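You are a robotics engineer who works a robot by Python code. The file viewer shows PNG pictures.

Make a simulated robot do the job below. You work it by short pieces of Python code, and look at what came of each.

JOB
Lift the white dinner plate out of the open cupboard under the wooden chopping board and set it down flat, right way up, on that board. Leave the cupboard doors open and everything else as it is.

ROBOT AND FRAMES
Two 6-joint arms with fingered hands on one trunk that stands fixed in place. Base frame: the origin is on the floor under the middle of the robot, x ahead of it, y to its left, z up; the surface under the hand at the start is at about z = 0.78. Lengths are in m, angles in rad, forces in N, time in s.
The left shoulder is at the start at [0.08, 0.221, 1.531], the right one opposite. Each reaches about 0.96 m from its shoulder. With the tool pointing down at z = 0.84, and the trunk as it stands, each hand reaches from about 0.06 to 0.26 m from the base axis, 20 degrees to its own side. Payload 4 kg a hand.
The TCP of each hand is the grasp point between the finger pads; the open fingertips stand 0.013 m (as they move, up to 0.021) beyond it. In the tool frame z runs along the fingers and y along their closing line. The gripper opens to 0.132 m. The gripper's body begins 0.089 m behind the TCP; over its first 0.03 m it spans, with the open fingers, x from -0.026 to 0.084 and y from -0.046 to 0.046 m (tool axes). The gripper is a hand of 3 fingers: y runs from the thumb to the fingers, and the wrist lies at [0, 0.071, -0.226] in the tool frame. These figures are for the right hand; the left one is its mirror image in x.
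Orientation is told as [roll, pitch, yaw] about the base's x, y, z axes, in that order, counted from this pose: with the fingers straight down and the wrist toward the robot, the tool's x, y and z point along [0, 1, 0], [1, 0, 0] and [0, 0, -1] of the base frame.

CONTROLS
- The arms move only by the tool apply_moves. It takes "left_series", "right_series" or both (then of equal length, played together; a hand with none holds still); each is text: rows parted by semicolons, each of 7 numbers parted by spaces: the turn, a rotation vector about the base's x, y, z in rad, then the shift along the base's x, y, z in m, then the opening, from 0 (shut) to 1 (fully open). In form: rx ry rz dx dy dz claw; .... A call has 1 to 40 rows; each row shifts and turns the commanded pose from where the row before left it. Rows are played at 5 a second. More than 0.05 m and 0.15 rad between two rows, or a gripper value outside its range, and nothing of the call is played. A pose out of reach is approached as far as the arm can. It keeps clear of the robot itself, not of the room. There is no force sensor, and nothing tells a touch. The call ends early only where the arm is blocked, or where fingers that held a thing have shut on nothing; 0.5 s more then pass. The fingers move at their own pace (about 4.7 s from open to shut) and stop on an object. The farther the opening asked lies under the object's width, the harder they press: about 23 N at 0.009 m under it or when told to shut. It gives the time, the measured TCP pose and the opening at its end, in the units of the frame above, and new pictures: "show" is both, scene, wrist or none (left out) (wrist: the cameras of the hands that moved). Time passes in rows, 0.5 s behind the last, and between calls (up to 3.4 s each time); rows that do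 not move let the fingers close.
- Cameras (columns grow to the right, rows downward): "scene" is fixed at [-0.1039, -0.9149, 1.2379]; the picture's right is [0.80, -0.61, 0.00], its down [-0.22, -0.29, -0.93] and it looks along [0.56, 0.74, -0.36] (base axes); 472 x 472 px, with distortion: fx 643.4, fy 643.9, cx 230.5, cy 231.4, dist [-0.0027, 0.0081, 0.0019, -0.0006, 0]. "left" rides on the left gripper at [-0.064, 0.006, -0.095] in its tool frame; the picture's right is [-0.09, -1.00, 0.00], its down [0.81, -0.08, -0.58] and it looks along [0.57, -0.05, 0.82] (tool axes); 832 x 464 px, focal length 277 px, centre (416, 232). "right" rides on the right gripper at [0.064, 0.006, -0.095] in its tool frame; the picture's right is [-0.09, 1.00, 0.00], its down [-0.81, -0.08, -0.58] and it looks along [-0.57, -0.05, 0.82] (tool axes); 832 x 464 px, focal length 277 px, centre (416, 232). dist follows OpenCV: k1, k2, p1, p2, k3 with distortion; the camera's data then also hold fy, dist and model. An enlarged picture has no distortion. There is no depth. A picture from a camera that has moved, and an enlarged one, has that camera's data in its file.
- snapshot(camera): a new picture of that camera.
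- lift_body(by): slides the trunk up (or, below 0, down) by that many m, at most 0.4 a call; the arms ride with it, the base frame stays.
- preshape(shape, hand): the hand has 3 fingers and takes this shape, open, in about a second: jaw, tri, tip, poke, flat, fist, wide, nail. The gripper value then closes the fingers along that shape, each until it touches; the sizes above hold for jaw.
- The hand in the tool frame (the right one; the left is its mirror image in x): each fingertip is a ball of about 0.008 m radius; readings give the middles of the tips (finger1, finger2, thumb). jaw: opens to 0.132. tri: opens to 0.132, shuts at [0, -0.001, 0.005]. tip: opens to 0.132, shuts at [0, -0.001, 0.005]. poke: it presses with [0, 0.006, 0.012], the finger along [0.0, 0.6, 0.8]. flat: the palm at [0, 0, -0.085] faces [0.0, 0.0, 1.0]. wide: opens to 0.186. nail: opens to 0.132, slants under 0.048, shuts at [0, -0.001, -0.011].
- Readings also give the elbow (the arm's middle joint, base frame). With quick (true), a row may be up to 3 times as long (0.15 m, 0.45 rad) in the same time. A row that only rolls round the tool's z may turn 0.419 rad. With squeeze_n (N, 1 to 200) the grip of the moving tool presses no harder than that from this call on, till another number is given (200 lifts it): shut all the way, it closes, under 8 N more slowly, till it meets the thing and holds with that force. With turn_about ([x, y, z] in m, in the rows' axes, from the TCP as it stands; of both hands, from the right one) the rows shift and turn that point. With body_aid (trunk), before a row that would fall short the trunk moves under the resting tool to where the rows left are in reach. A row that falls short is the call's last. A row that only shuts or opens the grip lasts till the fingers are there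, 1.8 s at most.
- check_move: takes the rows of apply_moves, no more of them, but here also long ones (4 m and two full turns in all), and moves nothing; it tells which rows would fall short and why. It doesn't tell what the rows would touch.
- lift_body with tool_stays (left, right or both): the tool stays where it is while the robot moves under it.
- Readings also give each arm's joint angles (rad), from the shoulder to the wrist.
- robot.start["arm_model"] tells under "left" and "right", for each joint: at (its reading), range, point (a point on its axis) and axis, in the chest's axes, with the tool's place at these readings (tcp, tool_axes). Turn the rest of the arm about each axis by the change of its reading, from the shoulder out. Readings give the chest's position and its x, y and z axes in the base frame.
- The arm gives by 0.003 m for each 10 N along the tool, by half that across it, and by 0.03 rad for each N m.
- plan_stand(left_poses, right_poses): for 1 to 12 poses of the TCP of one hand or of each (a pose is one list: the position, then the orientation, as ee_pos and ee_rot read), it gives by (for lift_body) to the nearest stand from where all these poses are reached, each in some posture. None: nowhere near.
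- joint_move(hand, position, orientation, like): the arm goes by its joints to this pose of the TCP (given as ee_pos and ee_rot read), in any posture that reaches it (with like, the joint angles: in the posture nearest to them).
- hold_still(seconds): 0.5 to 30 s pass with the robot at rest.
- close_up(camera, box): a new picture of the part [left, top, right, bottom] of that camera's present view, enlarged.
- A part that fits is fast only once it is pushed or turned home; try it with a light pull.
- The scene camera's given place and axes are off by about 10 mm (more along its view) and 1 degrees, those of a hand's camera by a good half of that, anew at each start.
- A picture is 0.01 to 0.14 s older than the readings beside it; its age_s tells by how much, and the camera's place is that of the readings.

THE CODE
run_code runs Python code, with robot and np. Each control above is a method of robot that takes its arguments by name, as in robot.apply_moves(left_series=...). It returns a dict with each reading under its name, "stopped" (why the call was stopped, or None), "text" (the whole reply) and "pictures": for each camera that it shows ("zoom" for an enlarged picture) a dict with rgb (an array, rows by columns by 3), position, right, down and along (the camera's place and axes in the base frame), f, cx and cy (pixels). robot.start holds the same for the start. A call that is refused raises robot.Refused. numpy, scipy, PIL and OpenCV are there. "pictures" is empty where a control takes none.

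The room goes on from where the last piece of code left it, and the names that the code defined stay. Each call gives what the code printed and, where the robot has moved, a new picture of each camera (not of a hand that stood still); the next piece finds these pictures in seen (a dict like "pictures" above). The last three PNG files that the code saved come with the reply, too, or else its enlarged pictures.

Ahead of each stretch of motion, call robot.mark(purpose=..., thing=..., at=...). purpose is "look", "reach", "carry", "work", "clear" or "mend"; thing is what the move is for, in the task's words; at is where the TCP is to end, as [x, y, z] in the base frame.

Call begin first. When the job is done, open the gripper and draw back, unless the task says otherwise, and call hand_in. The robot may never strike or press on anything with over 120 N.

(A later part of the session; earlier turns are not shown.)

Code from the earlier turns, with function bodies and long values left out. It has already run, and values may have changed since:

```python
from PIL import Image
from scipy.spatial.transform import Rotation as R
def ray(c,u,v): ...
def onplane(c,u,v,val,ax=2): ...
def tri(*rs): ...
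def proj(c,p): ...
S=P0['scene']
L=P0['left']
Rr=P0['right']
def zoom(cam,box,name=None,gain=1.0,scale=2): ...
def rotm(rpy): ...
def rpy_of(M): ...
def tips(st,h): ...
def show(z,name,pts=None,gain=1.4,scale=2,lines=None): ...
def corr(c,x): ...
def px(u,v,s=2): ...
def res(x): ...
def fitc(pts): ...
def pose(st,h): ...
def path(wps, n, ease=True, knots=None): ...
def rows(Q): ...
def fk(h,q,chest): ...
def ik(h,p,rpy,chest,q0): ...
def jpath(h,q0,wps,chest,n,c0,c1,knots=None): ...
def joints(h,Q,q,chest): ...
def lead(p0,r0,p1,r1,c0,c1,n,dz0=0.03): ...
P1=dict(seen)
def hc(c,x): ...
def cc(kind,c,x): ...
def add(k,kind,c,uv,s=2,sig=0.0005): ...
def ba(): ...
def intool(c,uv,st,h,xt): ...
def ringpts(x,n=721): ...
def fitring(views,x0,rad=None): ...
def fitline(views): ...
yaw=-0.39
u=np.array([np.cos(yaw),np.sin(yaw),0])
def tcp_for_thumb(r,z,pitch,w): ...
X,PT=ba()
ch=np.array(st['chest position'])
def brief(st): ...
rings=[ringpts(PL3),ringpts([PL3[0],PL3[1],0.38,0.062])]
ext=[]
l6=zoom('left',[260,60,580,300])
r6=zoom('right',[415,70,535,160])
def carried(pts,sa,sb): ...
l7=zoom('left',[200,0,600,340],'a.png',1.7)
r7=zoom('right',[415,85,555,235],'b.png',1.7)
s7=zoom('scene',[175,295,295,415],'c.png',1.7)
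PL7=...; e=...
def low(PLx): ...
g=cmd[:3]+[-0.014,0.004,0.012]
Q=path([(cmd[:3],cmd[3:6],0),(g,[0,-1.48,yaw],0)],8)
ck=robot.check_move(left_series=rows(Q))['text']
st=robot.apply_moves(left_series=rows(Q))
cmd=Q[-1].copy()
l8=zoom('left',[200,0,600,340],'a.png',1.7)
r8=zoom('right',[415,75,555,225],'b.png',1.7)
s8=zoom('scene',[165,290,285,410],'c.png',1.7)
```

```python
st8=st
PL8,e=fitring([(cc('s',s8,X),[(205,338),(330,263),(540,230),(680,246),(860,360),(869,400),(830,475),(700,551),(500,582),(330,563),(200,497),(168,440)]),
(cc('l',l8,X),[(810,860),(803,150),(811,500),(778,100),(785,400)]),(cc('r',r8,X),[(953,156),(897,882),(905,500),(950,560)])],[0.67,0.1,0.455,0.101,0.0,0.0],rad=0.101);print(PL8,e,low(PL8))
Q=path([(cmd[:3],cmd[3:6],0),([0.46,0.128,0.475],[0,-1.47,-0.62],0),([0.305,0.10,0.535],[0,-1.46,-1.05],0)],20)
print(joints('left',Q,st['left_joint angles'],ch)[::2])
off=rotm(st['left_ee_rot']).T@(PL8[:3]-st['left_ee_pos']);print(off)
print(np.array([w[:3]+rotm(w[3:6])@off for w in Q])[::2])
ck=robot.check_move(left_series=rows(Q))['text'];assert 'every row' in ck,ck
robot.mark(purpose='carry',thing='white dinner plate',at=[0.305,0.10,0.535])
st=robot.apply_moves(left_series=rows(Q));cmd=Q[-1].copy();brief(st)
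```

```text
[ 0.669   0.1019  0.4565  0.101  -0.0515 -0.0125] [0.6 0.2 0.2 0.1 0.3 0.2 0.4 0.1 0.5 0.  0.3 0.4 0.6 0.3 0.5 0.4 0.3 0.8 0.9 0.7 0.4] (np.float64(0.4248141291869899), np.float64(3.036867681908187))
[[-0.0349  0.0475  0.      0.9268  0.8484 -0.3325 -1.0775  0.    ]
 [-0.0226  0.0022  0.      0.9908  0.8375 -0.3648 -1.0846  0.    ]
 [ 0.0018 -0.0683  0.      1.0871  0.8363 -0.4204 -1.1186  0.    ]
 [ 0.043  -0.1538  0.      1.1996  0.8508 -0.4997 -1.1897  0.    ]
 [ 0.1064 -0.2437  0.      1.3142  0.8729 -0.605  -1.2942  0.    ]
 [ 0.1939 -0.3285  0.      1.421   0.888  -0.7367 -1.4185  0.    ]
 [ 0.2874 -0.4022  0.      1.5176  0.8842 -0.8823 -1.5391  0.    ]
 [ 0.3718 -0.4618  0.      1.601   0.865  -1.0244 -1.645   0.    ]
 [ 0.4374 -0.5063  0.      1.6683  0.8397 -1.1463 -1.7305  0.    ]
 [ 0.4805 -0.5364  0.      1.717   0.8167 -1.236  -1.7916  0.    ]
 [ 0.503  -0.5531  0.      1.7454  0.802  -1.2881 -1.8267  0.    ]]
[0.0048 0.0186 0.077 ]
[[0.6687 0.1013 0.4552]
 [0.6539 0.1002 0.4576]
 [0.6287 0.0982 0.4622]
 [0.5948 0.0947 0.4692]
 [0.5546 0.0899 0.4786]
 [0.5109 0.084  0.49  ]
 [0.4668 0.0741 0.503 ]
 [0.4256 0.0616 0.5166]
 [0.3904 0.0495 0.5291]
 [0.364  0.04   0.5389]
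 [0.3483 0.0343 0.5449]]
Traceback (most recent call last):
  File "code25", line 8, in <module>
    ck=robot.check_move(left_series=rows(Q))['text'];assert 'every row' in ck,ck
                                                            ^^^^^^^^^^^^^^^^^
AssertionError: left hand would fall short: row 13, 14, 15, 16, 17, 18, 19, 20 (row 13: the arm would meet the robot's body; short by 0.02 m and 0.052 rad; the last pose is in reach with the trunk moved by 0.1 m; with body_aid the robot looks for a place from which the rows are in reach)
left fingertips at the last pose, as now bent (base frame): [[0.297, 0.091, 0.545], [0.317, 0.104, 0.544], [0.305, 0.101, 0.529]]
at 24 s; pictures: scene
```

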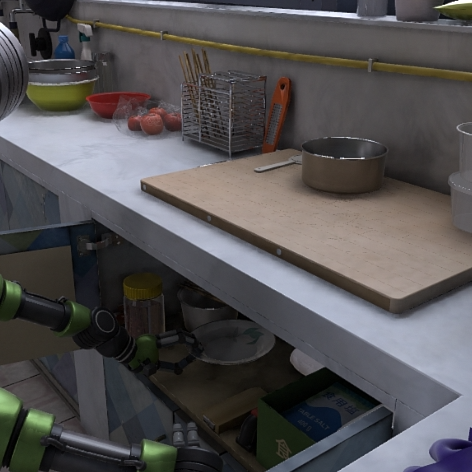

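```python
cands=[[([0.46,0.115,0.465],[0,-1.47,-0.58],0),([0.305,0.06,0.49],[0,-1.46,-0.95],0)],
[([0.46,0.11,0.465],[0,-1.47,-0.55],0),([0.298,0.06,0.49],[0,-1.46,-0.85],0)],
[([0.46,0.11,0.465],[0,-1.47,-0.58],0),([0.305,0.045,0.48],[0,-1.46,-0.95],0)]]
for c in cands:
    Q=path([(cmd[:3],cmd[3:6],0)]+c,20);J=joints('left',Q,st['left_joint angles'],ch)
    print(J[:,0].round(2),J[-1],fk('left',J[-1],ch)[2][[3,5]].ravel(),Q[-1,:3]+rotm(Q[-1,3:6])@off)
    print(robot.check_move(left_series=rows(Q))['text'].split('\n')[0])
```

```text
[-0.03 -0.03 -0.03 -0.02 -0.01 -0.    0.01  0.02  0.04  0.06  0.08  0.1   0.12  0.14  0.15  0.15  0.16  0.16  0.15  0.15  0.15] [ 0.1474 -0.5653  0.      1.5951  0.9301 -0.873  -1.6658  0.    ] [-0.0916  0.196   0.7939  0.1791  0.2361  0.5852] [ 0.3546 -0.0011  0.4999]
every row is in reach
[-0.03 -0.03 -0.03 -0.03 -0.02 -0.02 -0.01 -0.    0.    0.01  0.02  0.03  0.04  0.05  0.05  0.05  0.05  0.04  0.04  0.03  0.02] [ 0.0245 -0.6183  0.      1.6133  0.9665 -0.699  -1.55    0.    ] [-0.111   0.2162  0.8033  0.1552  0.2227  0.5852] [0.3535 0.0042 0.4999]
every row is in reach
[-0.03 -0.03 -0.03 -0.02 -0.01 -0.01  0.    0.01  0.02  0.04  0.05  0.07  0.07  0.08  0.08  0.07  0.06  0.04  0.03  0.01  0.  ] [ 0.0039 -0.551   0.      1.5527  0.96   -0.7577 -1.5989  0.    ] [-0.0886  0.2201  0.7915  0.1791  0.2211  0.5752] [ 0.3546 -0.0161  0.4899]
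every row is in reach
at 24 s; pictures: scene
```

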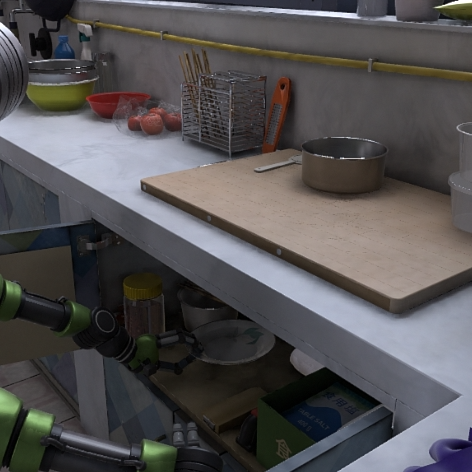

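```python
Q=path([(cmd[:3],cmd[3:6],0),([0.46,0.112,0.465],[0,-1.47,-0.56],0),([0.298,0.063,0.49],[0,-1.46,-0.88],0)],20)
ck=robot.check_move(left_series=rows(Q))['text'];assert 'every row' in ck,ck
robot.mark(purpose='carry',thing='white dinner plate',at=[0.298,0.063,0.49])
st=robot.apply_moves(left_series=rows(Q));cmd=Q[-1].copy();brief(st);print(st['chest position'],st['left_elbow'])
ring=carried(ringpts(PL8),st8,st);print(ring.min(0),ring.max(0))
s9=zoom('scene',[0,310,160,470]);show(cc('s',s9,X),'a.png',lines=[ring],gain=1.6)
```

```text
{'stopped': None, 'clock': 28.9, 'left_ee_pos': [0.2969, 0.0619, 0.4901], 'left_ee_rot': [0.058, -1.466, -0.94], 'left_gripper_width': 0.0092, 'left_fingertips': [[-0.0118, 0.0083, 0.0039], [0.0126, 0.0077, 0.0038], [-0.0002, -0.0078, 0.0004]], 'left_joint angles': [0.133, -0.618, 0.0, 1.613, 0.97, -0.791, -1.66]}
[[0.2908 0.0507 0.4979]
 [0.3095 0.0663 0.4974]
 [0.2965 0.0621 0.4823]]
[0.0006, -0.0005, 1.1312] [-0.1052, 0.1977, 0.8045]
[ 0.2495 -0.0966  0.4959] [0.4514 0.1052 0.5052]
at 29 s; pictures: scene, left, a.png
```

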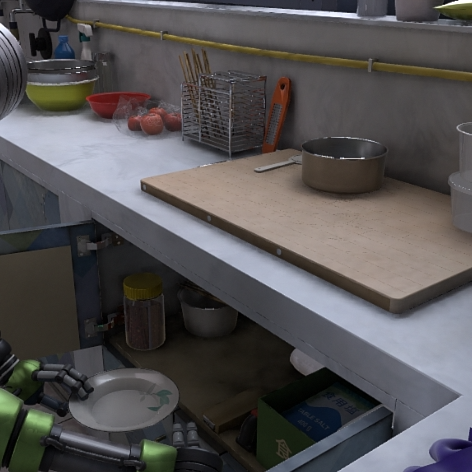

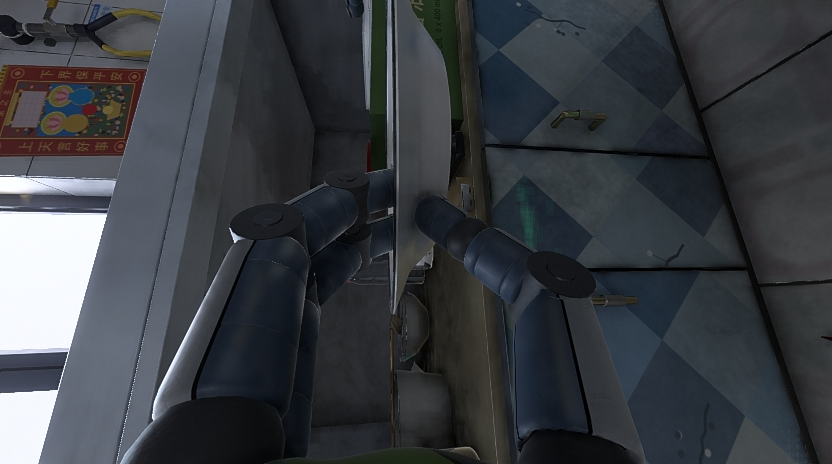

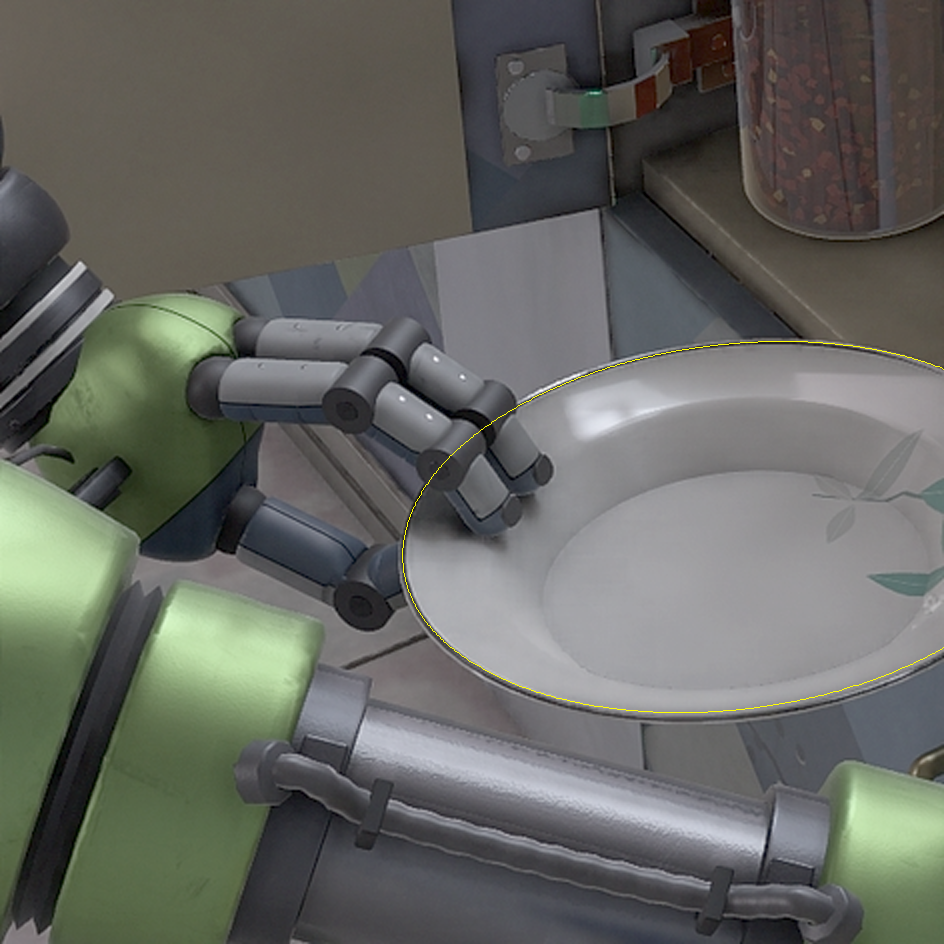

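```python
robot.mark(purpose='carry',thing='white dinner plate',at=[0.298,0.063,0.875])
st=robot.lift_body(by=0.385);brief(st);print(st['chest position'])
cmd[2]+=0.385;ch=np.array(st['chest position'])
ring=carried(ringpts(PL8),st8,st);print(ring.min(0),ring.max(0))
Sx=cc('s',S,X)
sp=zoom('scene',[290,115,400,225],'a.png',1.3)
```

```text
{'stopped': None, 'clock': 34.1, 'left_ee_pos': [0.2983, 0.0646, 0.8754], 'left_ee_rot': [0.061, -1.463, -0.943], 'left_gripper_width': 0.0092, 'left_fingertips': [[-0.0118, 0.0083, 0.0039], [0.0126, 0.0077, 0.0038], [-0.0002, -0.0078, 0.0004]], 'left_joint angles': [0.131, -0.614, 0.0, 1.607, 0.972, -0.789, -1.66]}
[[0.2922 0.0534 0.8832]
 [0.3109 0.069  0.8827]
 [0.2979 0.0648 0.8676]]
[0.0016, -0.0009, 1.5148]
[ 0.2509 -0.0939  0.8811] [0.4528 0.1079 0.8901]
at 34 s; pictures: scene, right, left, a.png
```

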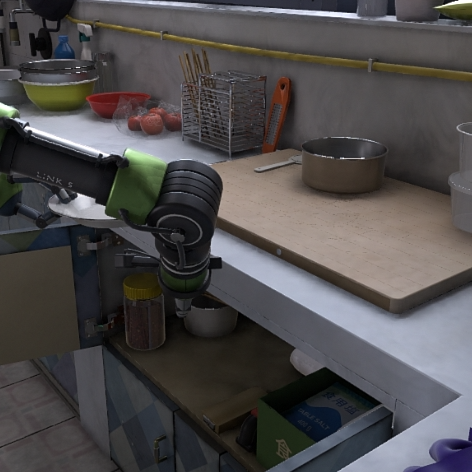

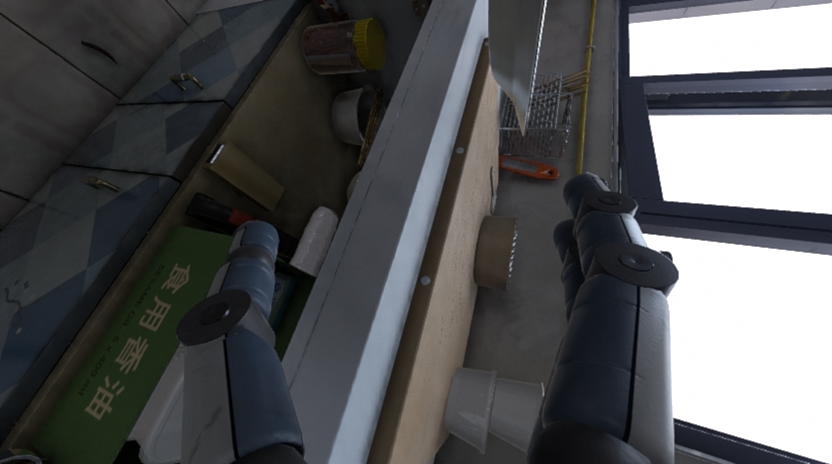

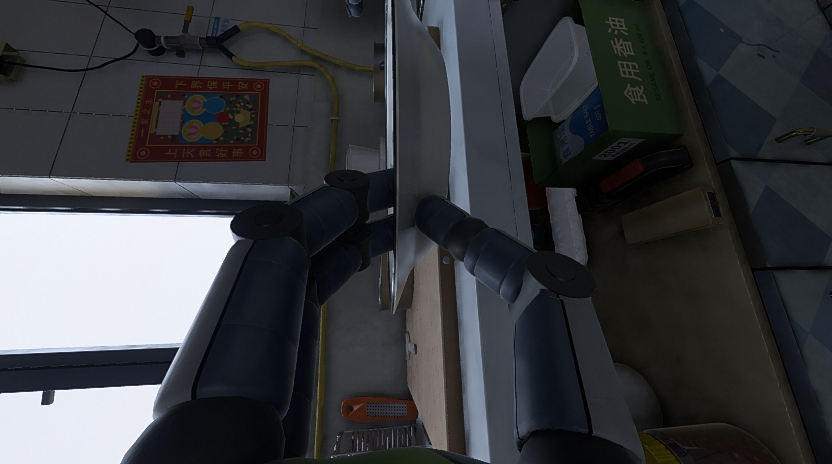

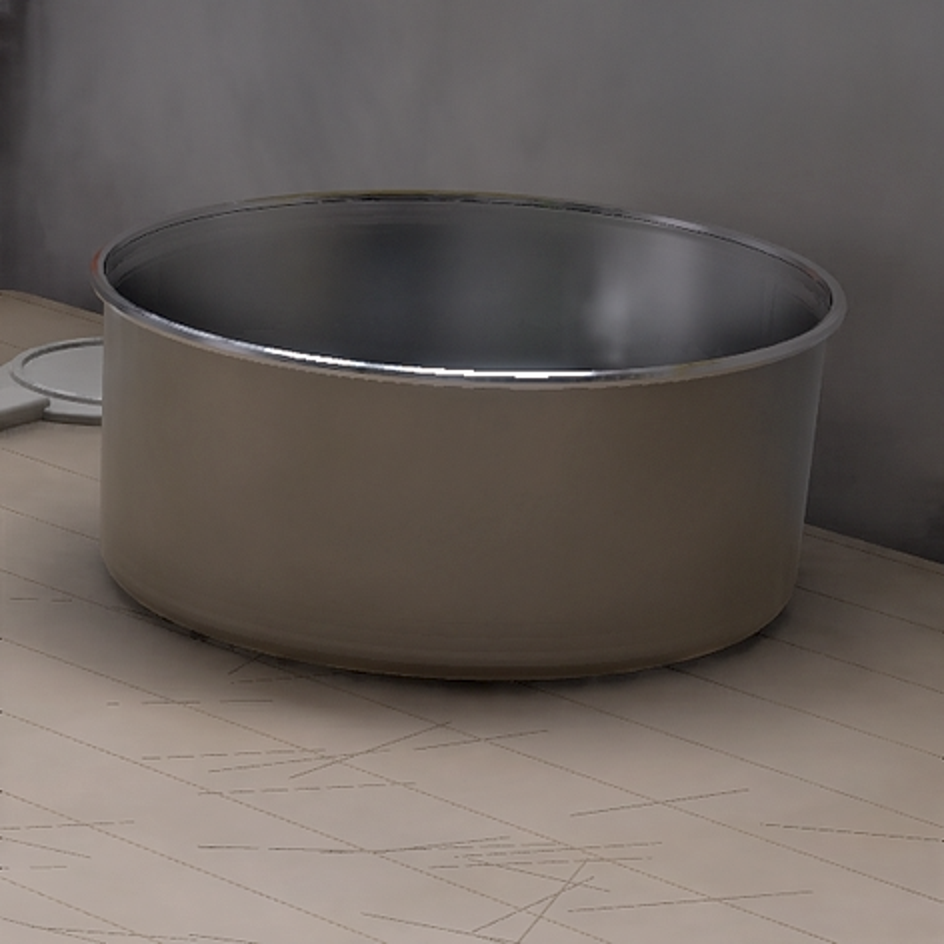

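```python
Lx=cc('l',L,X);Rx=cc('r',Rr,X);L1=cc('l',P1['left'],X)
print('board top front edge',fitline([(Lx,[(1040,5),(1000,170),(962,345)]),(L1,[(807,2),(820,290),(835,570)]),(Rx,[(638,5),(700,280),(752,505)])]))
Z=0.804;Sp=cc('s',sp,X)
print('pot',fitc([onplane(Sp,*px(*a),Z+.004) for a in [(103,565),(150,612),(250,653),(400,677),(550,680),(700,657),(775,620),(797,585)]]))
print('board corners',[onplane(Sx,*a,Z) for a in [(141,180),(396,300),(292,149)]],'tubs',onplane(Sx,452,222,Z))
yawp=-0.62
Ctar=np.array([0.70,-0.055,0]);up=np.array([np.cos(yawp),np.sin(yawp),0])
hov=Ctar-rotm([0,-1.46,yawp])@off;hov[2]=0.875;print(hov)
Q=path([(cmd[:3],cmd[3:6],0),([0.48,0.028,0.89],[0,-1.47,-0.74],0),(hov,[0,-1.44,yawp],0)],20)
Q2=path([(hov,[0,-1.44,yawp],0),([*hov[:2],0.857],[0,-1.22,yawp],0),([*hov[:2],0.832],[0,-0.96,yawp],0)],12)
print(joints('left',np.r_[Q,Q2[1:]],st['left_joint angles'],ch)[::4])
print(robot.check_move(left_series=rows(np.r_[Q,Q2[1:]]))['text'])
```

```text
board top front edge (array([ 0.5691,  0.8029, -0.0105]), array([ 0.2, -0.4,  0.7,  0.9, -0.3, -0.6, -1.1, -0.1,  0.7]))
pot (array([0.9054, 0.0174, 0.086 ]), np.float64(0.0017690179714441728))
board corners [array([0.5678, 0.2959, 0.804 ]), array([ 0.574 , -0.4052,  0.804 ]), array([1.0167, 0.3004, 0.804 ])] tubs [ 0.898  -0.2675  0.804 ]
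[ 0.6333 -0.0133  0.875 ]
[[ 0.1176 -0.6092  0.      1.6138  0.9557 -0.7895 -1.6258  0.    ]
 [-0.0108 -0.5386  0.      1.6069  0.9028 -0.7158 -1.4357  0.    ]
 [-0.1312 -0.3844  0.      1.5443  0.7718 -0.6543 -1.1604  0.    ]
 [-0.2072 -0.173   0.      1.3826  0.6372 -0.6039 -0.9264  0.    ]
 [-0.2546  0.0396  0.      1.1479  0.5433 -0.5394 -0.7754  0.    ]
 [-0.2761  0.1773  0.      0.9603  0.5154 -0.4803 -0.7235  0.    ]
 [-0.2883  0.1922  0.      0.9967  0.322  -0.6298 -0.5383  0.    ]
 [-0.3118  0.2592  0.      0.9702  0.1544 -0.8581 -0.3872  0.    ]
 [-0.327   0.3267  0.      0.895   0.0906 -0.9723 -0.3345  0.    ]]
every row is in reach
left fingertips at the last pose, as now bent (base frame): [[0.633, -0.027, 0.837], [0.647, -0.007, 0.837], [0.63, -0.01, 0.825]]
at 34 s; pictures: scene
```

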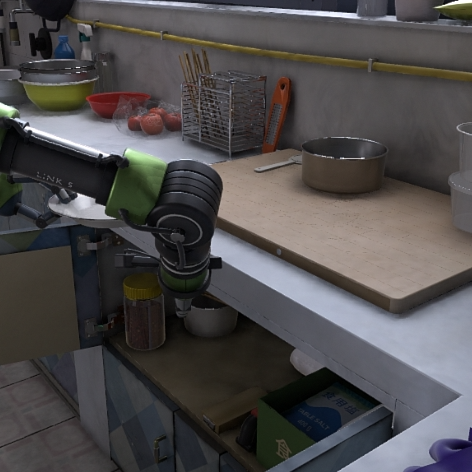

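```python
Ctar=np.array([0.695,-0.08,0])
hov=Ctar-rotm([0,-1.3,yawp])@off;hov[2]=0.864
Q=path([(cmd[:3],cmd[3:6],0),([0.47,0.016,0.89],[0,-1.47,-0.74],0),([0.595,-0.024,0.884],[0,-1.44,-0.64],0),(hov,[0,-1.32,yawp],0)],24)
ck=robot.check_move(left_series=rows(Q))['text'];assert 'every row' in ck,ck
robot.mark(purpose='carry',thing='white dinner plate',at=[float(hov[0]),float(hov[1]),0.83])
st=robot.apply_moves(left_series=rows(Q));cmd=Q[-1].copy();brief(st);print(cmd,st['chest position'])
ring=carried(ringpts(PL8),st8,st);print(ring.min(0),ring.max(0))
s10=zoom('scene',[200,120,400,300]);show(cc('s',s10,X),'a.png',lines=[ring],gain=1.2)
r10=zoom('right',[420,180,560,330]);show(cc('r',r10,X),'b.png',lines=[ring],gain=1.6)
```

```text
{'stopped': None, 'clock': 40.1, 'left_ee_pos': [0.6278, -0.0359, 0.8658], 'left_ee_rot': [0.0, -1.32, -0.624], 'left_gripper_width': 0.0093, 'left_fingertips': [[-0.0132, 0.0091, 0.003], [0.0126, 0.0077, 0.0038], [-0.0002, -0.0078, 0.0004]], 'left_joint angles': [-0.347, 0.182, 0.0, 1.004, 0.284, -0.6, -0.464]}
[[ 0.6243 -0.0496  0.8739]
 [ 0.6397 -0.0289  0.8723]
 [ 0.6264 -0.0352  0.8581]]
[ 0.6278 -0.038   0.864   0.     -1.32   -0.62    0.    ] [0.0039, -0.0011, 1.5151]
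[ 0.5948 -0.1792  0.8506] [0.7949 0.0227 0.8788]
at 40 s; pictures: scene, left, a.png, b.png
```

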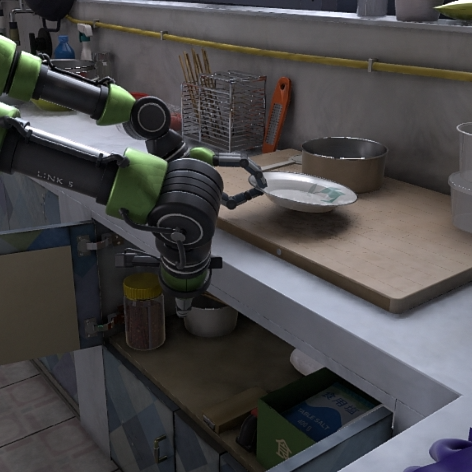

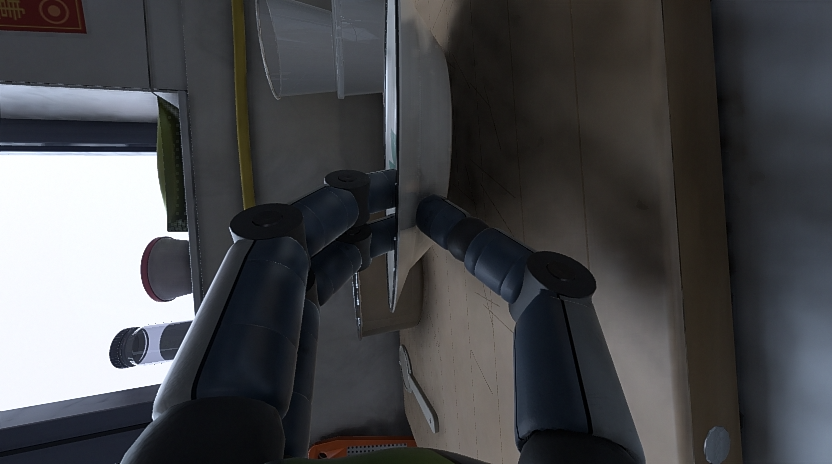

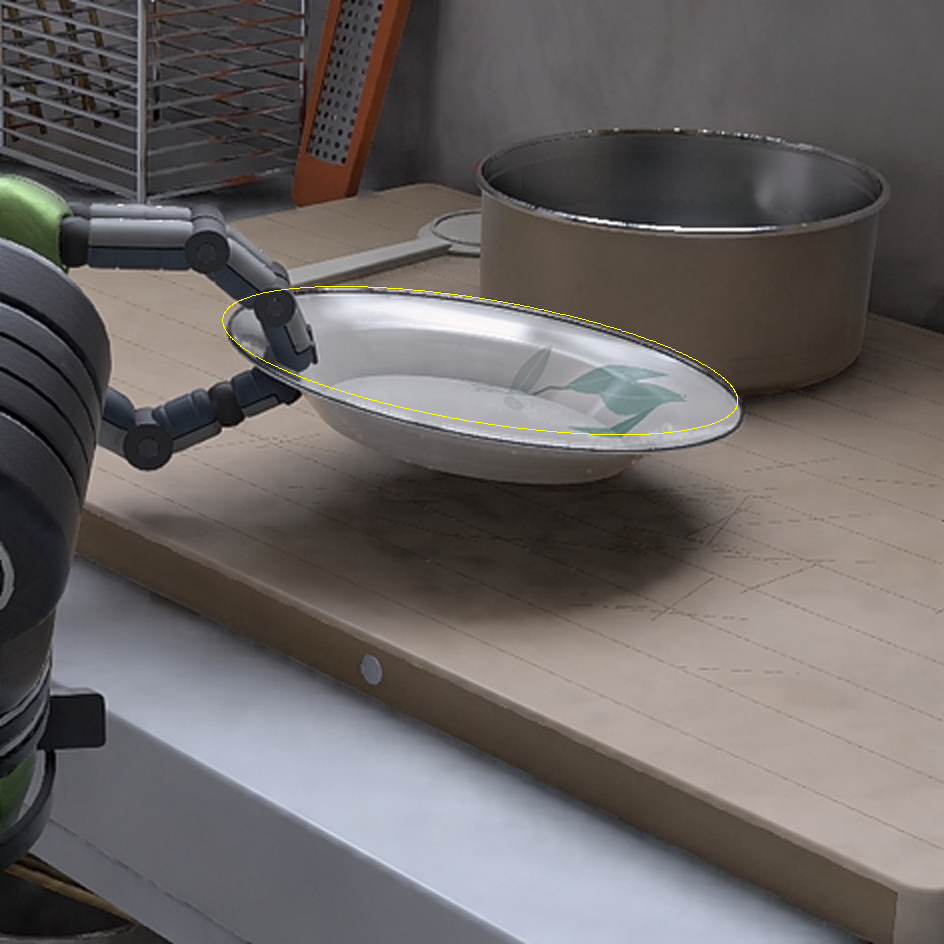

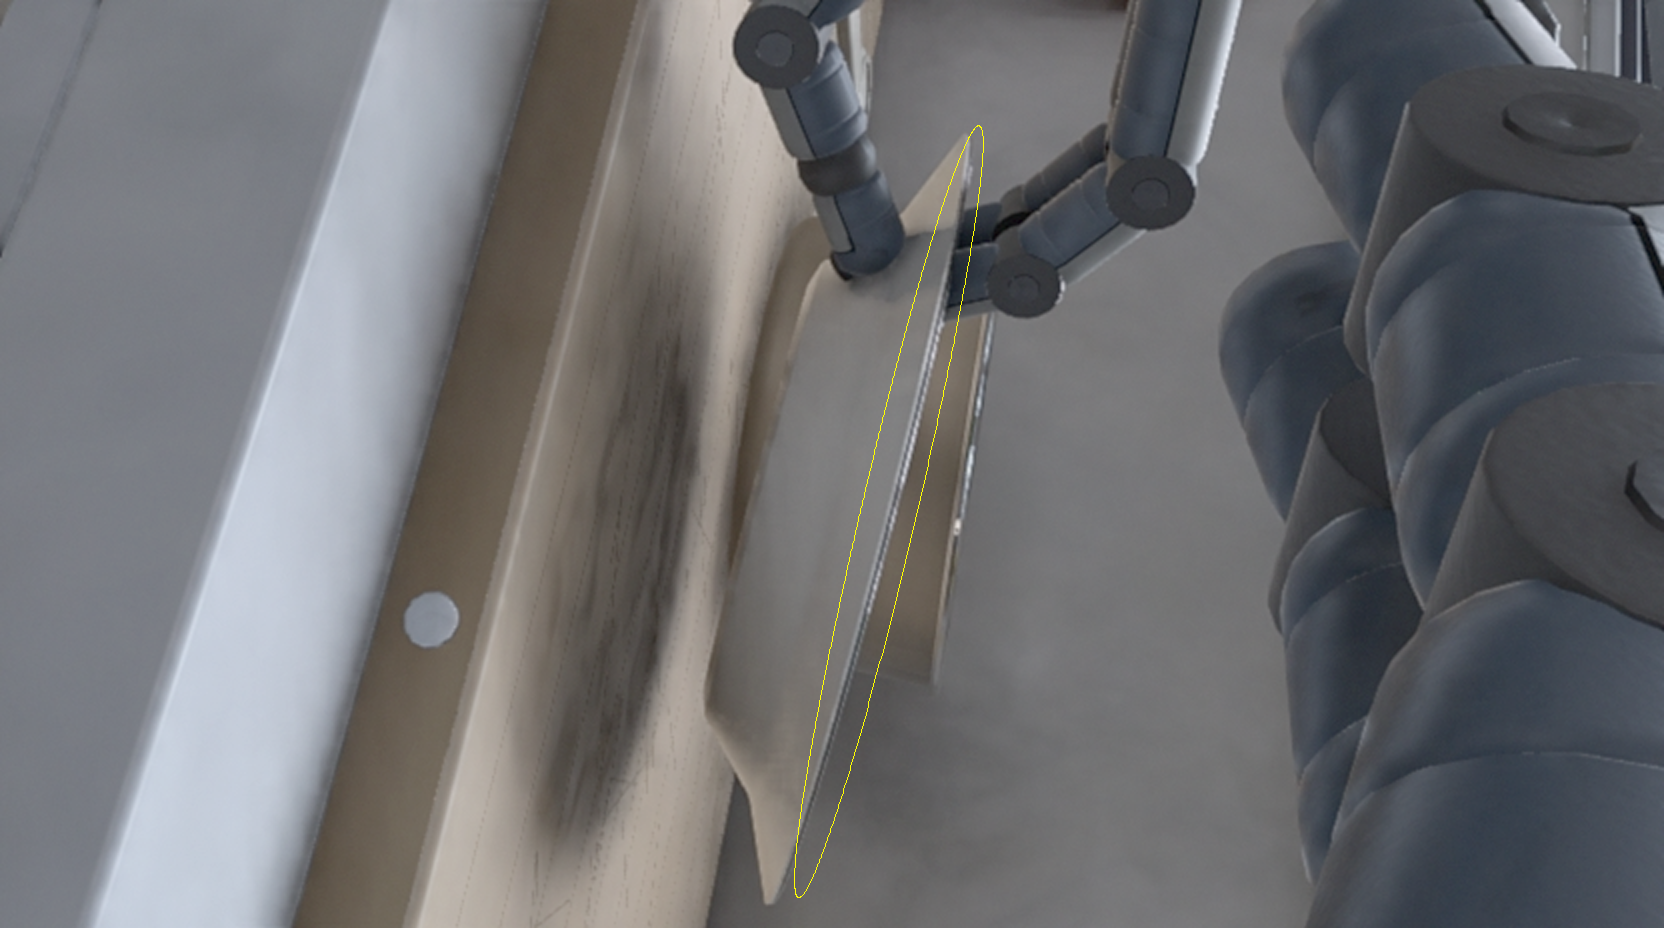

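```python
a=cmd[:3].copy();a[2]=0.854;b=cmd[:3]-0.002*up;b[2]=0.8285
Q=path([(cmd[:3],cmd[3:6],0),(a,[0,-1.22,yawp],0),(b,[0,-0.96,yawp],0)],14)
robot.mark(purpose='carry',thing='white dinner plate',at=[float(v) for v in b])
st=robot.apply_moves(left_series=rows(Q));cmd=Q[-1].copy();brief(st)
s11=zoom('scene',[200,120,400,300],'a.png',1.2)
r11=zoom('right',[410,180,540,330],'b.png',1.6)
```

```text
{'stopped': None, 'clock': 43.4, 'left_ee_pos': [0.6271, -0.0352, 0.8296], 'left_ee_rot': [0.004, -0.959, -0.628], 'left_gripper_width': 0.0092, 'left_fingertips': [[-0.0118, 0.0055, 0.0019], [0.0121, 0.0075, 0.0022], [-0.0005, -0.0094, 0.0022]], 'left_joint angles': [-0.382, 0.316, 0.0, 0.904, 0.072, -0.963, -0.276]}
[[ 0.624  -0.0475  0.833 ]
 [ 0.6391 -0.029   0.8345]
 [ 0.6239 -0.0335  0.8206]]
at 43 s; pictures: scene, left, a.png, b.png
```

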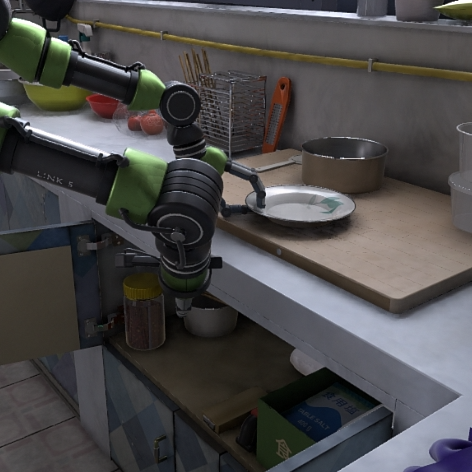

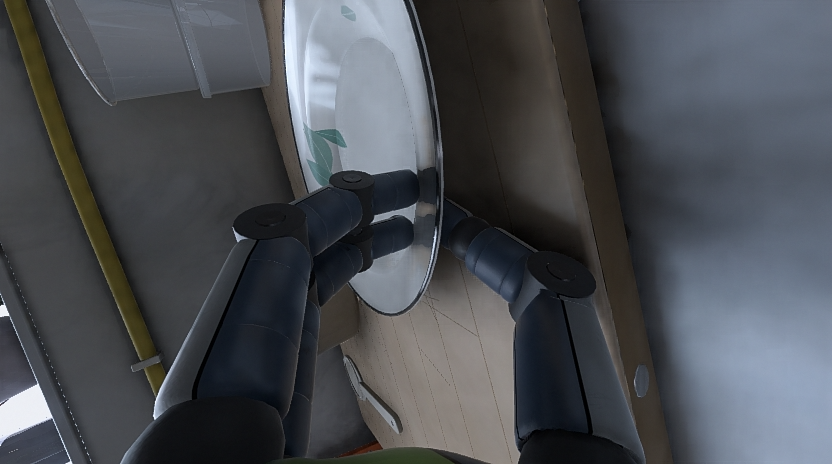

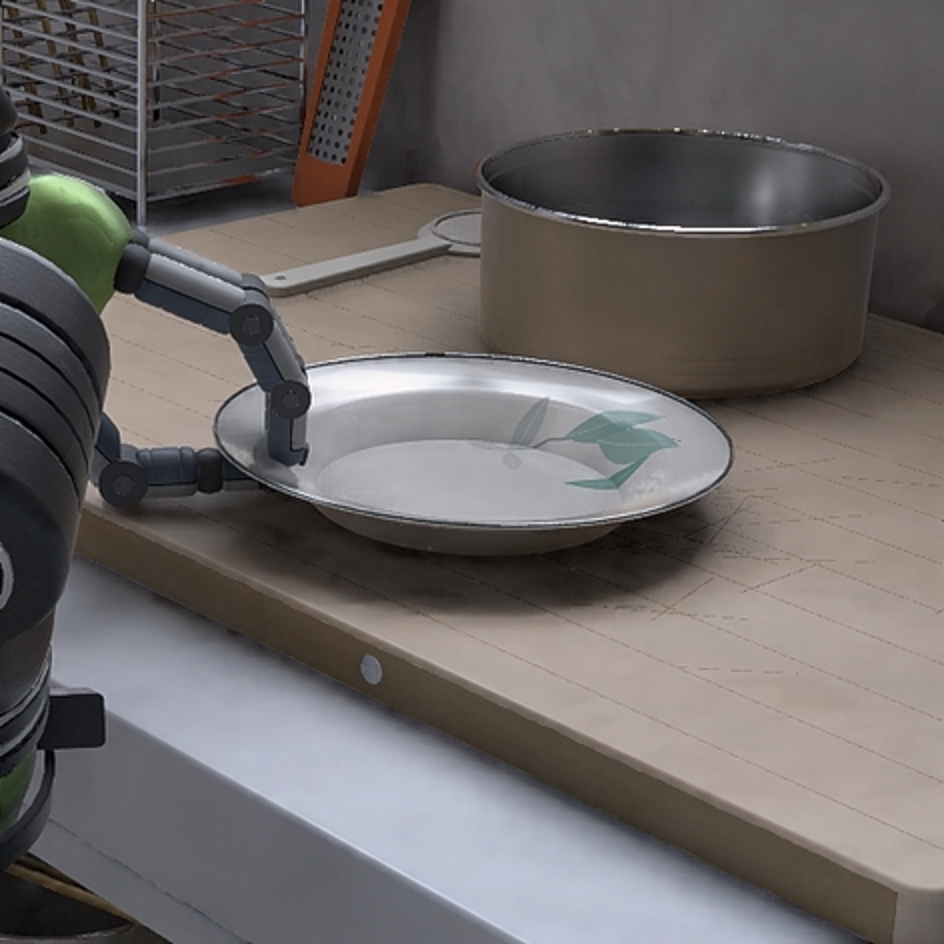

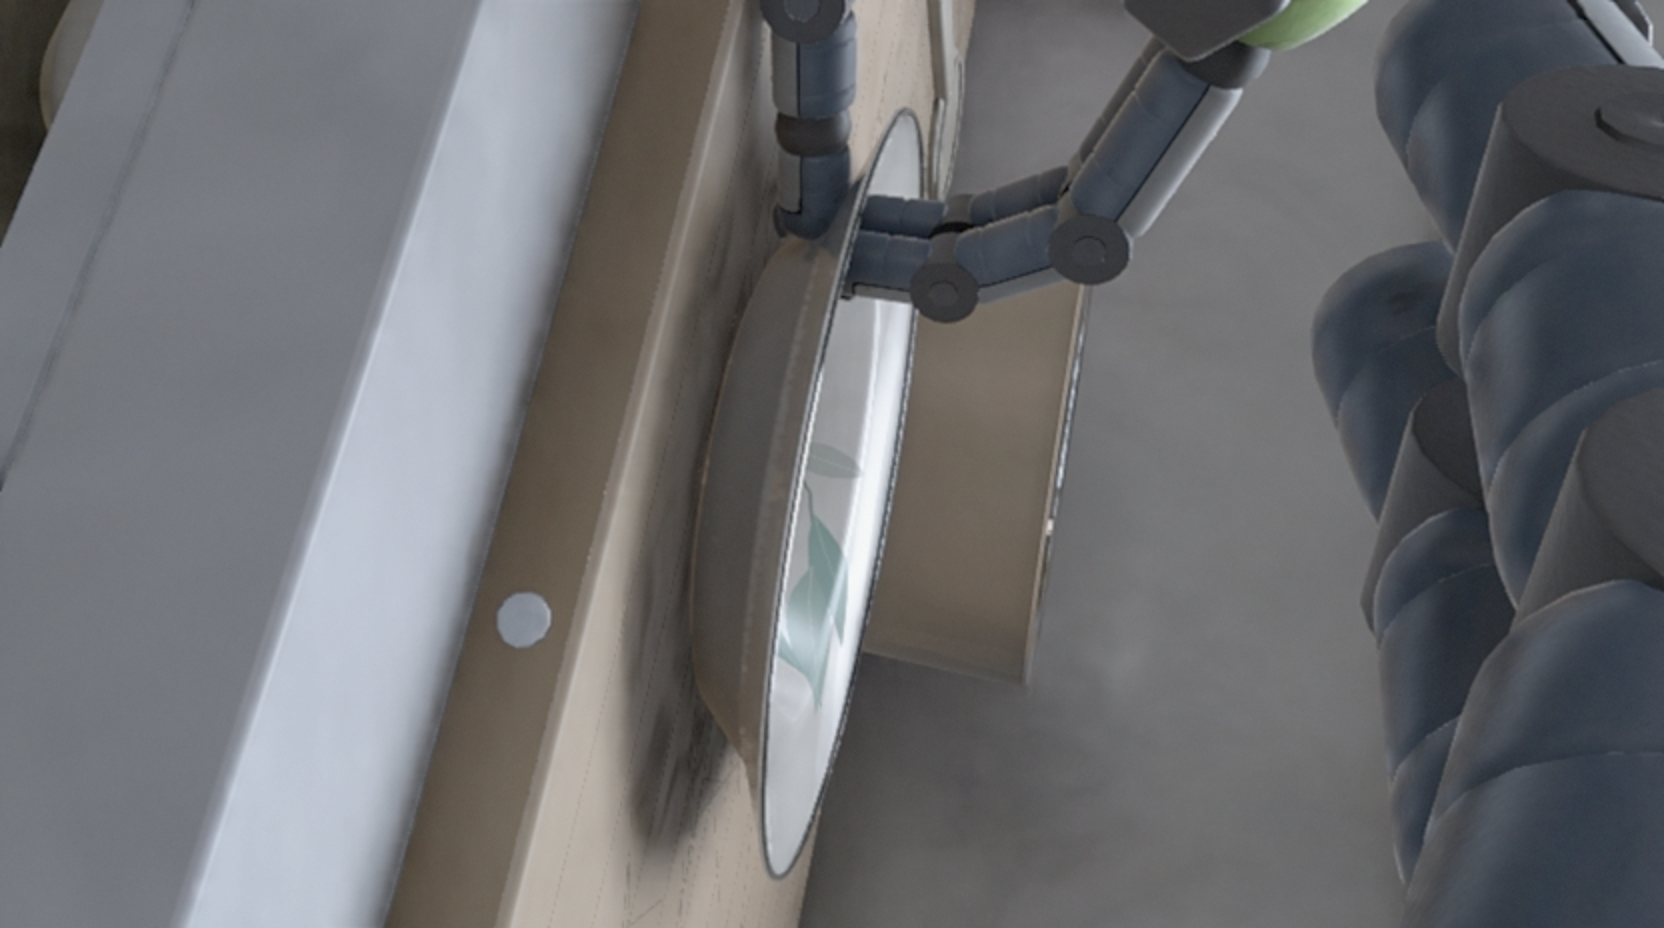

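```python
Q=[cmd.copy()]
for k,c in enumerate((0.06,0.11,0.16,0.2)):
    w=cmd.copy();w[:3]+=(k+1)/4*(np.array([0,0,0.005])+0.001*up);w[6]=c;Q.append(w)
Q=np.array(Q)
robot.mark(purpose='clear',thing='white dinner plate',at=[float(v) for v in Q[-1,:3]])
st=robot.apply_moves(left_series=rows(Q));cmd=Q[-1].copy();brief(st)
s12=zoom('scene',[200,120,400,300],'a.png',1.2)
r12=zoom('right',[410,160,540,330],'b.png',1.6)
```

```text
{'stopped': None, 'clock': 44.8, 'left_ee_pos': [0.6285, -0.0355, 0.8355], 'left_ee_rot': [0.008, -0.96, -0.63], 'left_gripper_width': 0.0283, 'left_fingertips': [[-0.012, 0.0202, 0.0051], [0.0121, 0.019, 0.0051], [0.0006, -0.0228, 0.0029]], 'left_joint angles': [-0.382, 0.314, 0.0, 0.925, 0.07, -0.983, -0.274]}
[[ 0.6343 -0.0545  0.8491]
 [ 0.6478 -0.0345  0.8482]
 [ 0.6202 -0.0287  0.8152]]
at 45 s; pictures: scene, left, a.png, b.png
```

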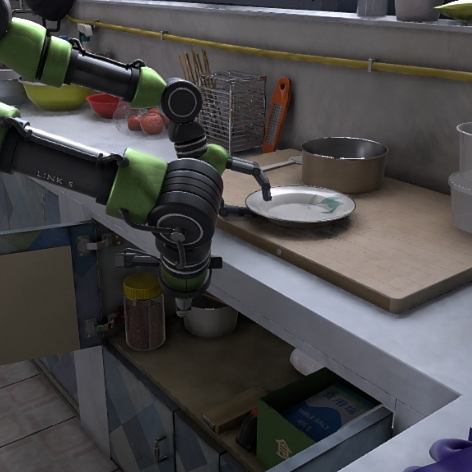

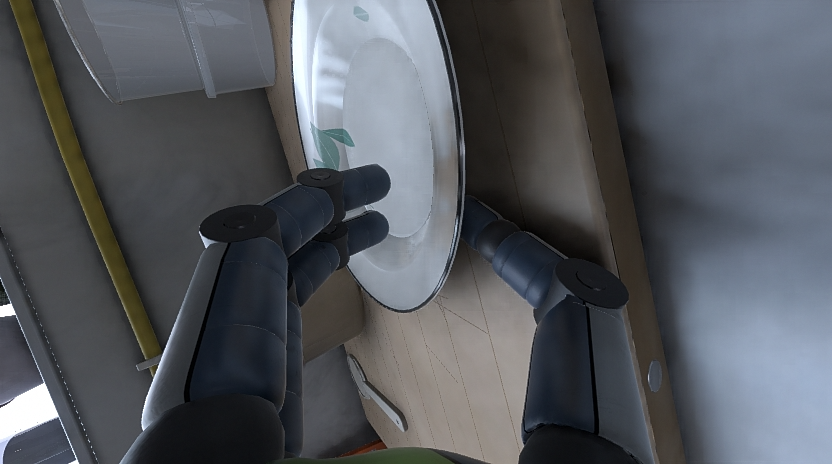

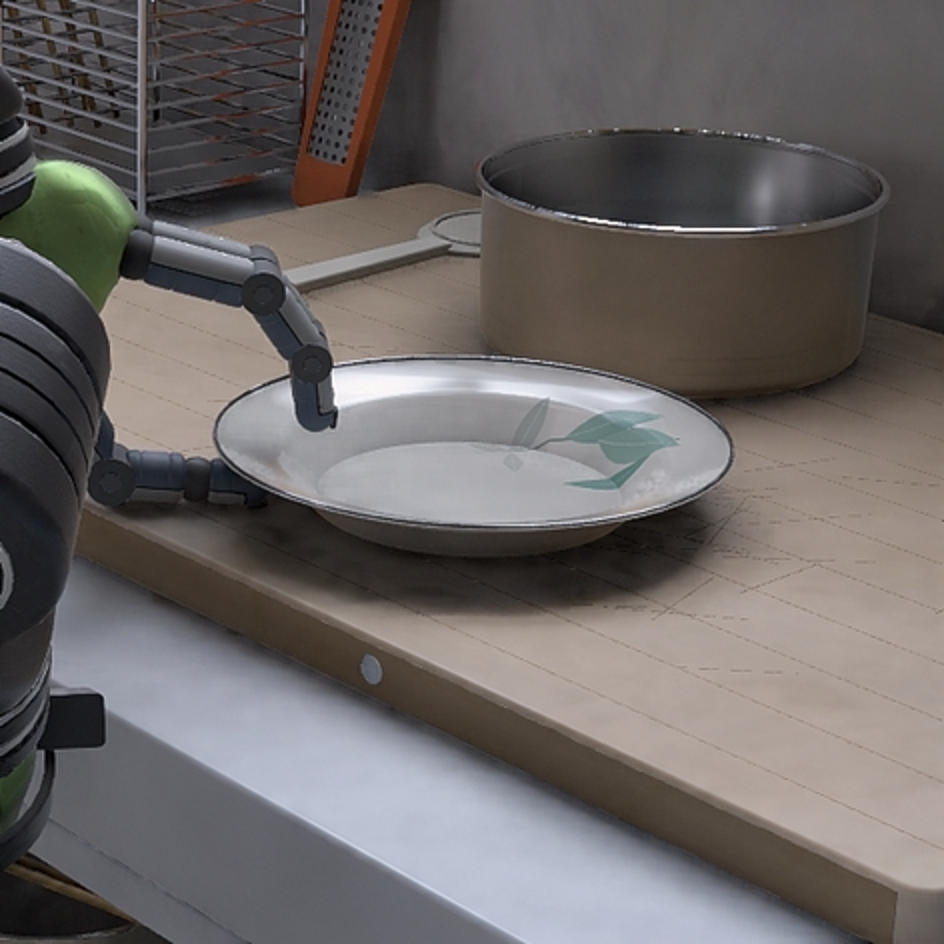

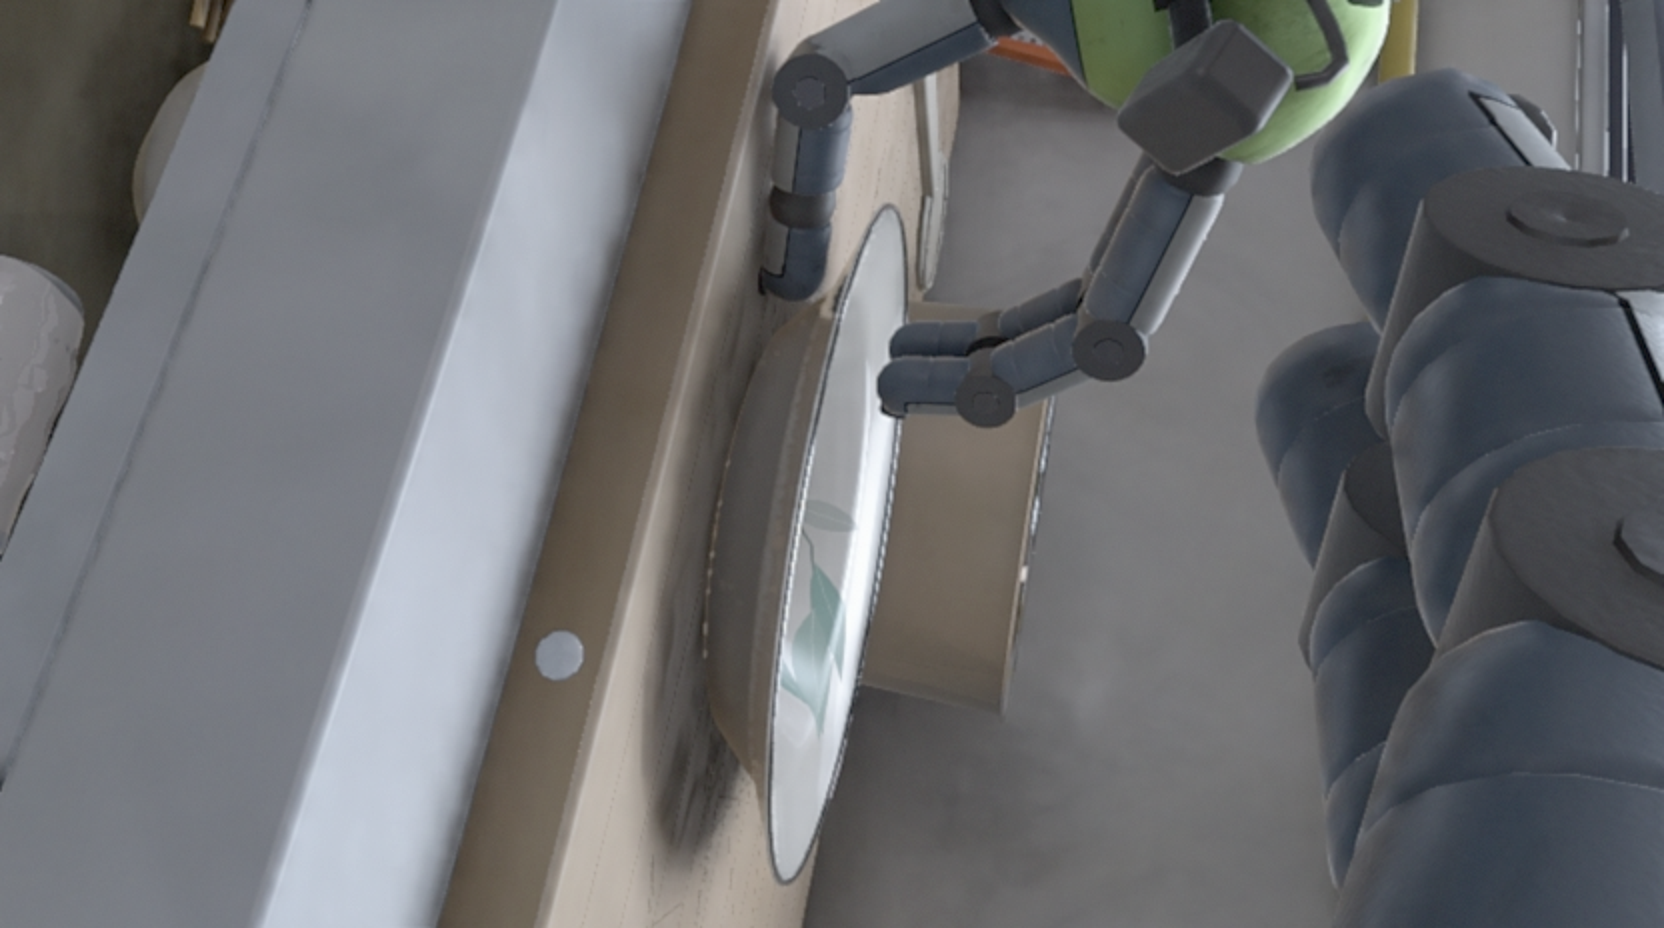

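```python
a=cmd[:3]-0.045*up+[0,0,0.003];b=cmd[:3]-0.19*up+[0,0,0.12]
Q=path([(cmd[:3],cmd[3:6],0.2),(a,cmd[3:6],0.2),(b,cmd[3:6],0.2)],20)
k0=int(np.argmax(Q[:,2]-cmd[2]>0.008));Q[:,6]=np.interp(np.arange(21),[k0,20],[0.2,1.0])
ck=robot.check_move(left_series=rows(Q))['text'];assert 'every row' in ck,ck
robot.mark(purpose='clear',thing='white dinner plate',at=[float(v) for v in b])
st=robot.apply_moves(left_series=rows(Q));cmd=Q[-1].copy();brief(st)
s13=zoom('scene',[200,120,400,300],'a.png',1.2)
r13=zoom('right',[410,160,540,330],'b.png',1.6)
now=robot.snapshot(camera='scene')['pictures']['scene']['rgb']
im=np.concatenate([S['rgb'],now],1);im=(255*(im/255.)**(1/1.5)).astype(np.uint8)
Image.fromarray(im).resize((1888,944),Image.BICUBIC).save('c.png')
```

```text
{'stopped': None, 'clock': 49.3, 'left_ee_pos': [0.4723, 0.0763, 0.9534], 'left_ee_rot': [0.004, -0.96, -0.628], 'left_gripper_width': 0.1317, 'left_fingertips': [[-0.0124, 0.0743, 0.005], [0.0124, 0.0739, 0.0051], [0.0002, -0.076, 0.0042]], 'left_joint angles': [-0.222, -0.267, 0.0, 1.944, 0.098, -1.435, -0.403]}
[[0.5029 0.0388 1.0114]
 [0.5172 0.059  1.011 ]
 [0.4399 0.1001 0.8887]]
at 49 s; pictures: scene, left, a.png, b.png, c.png
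```

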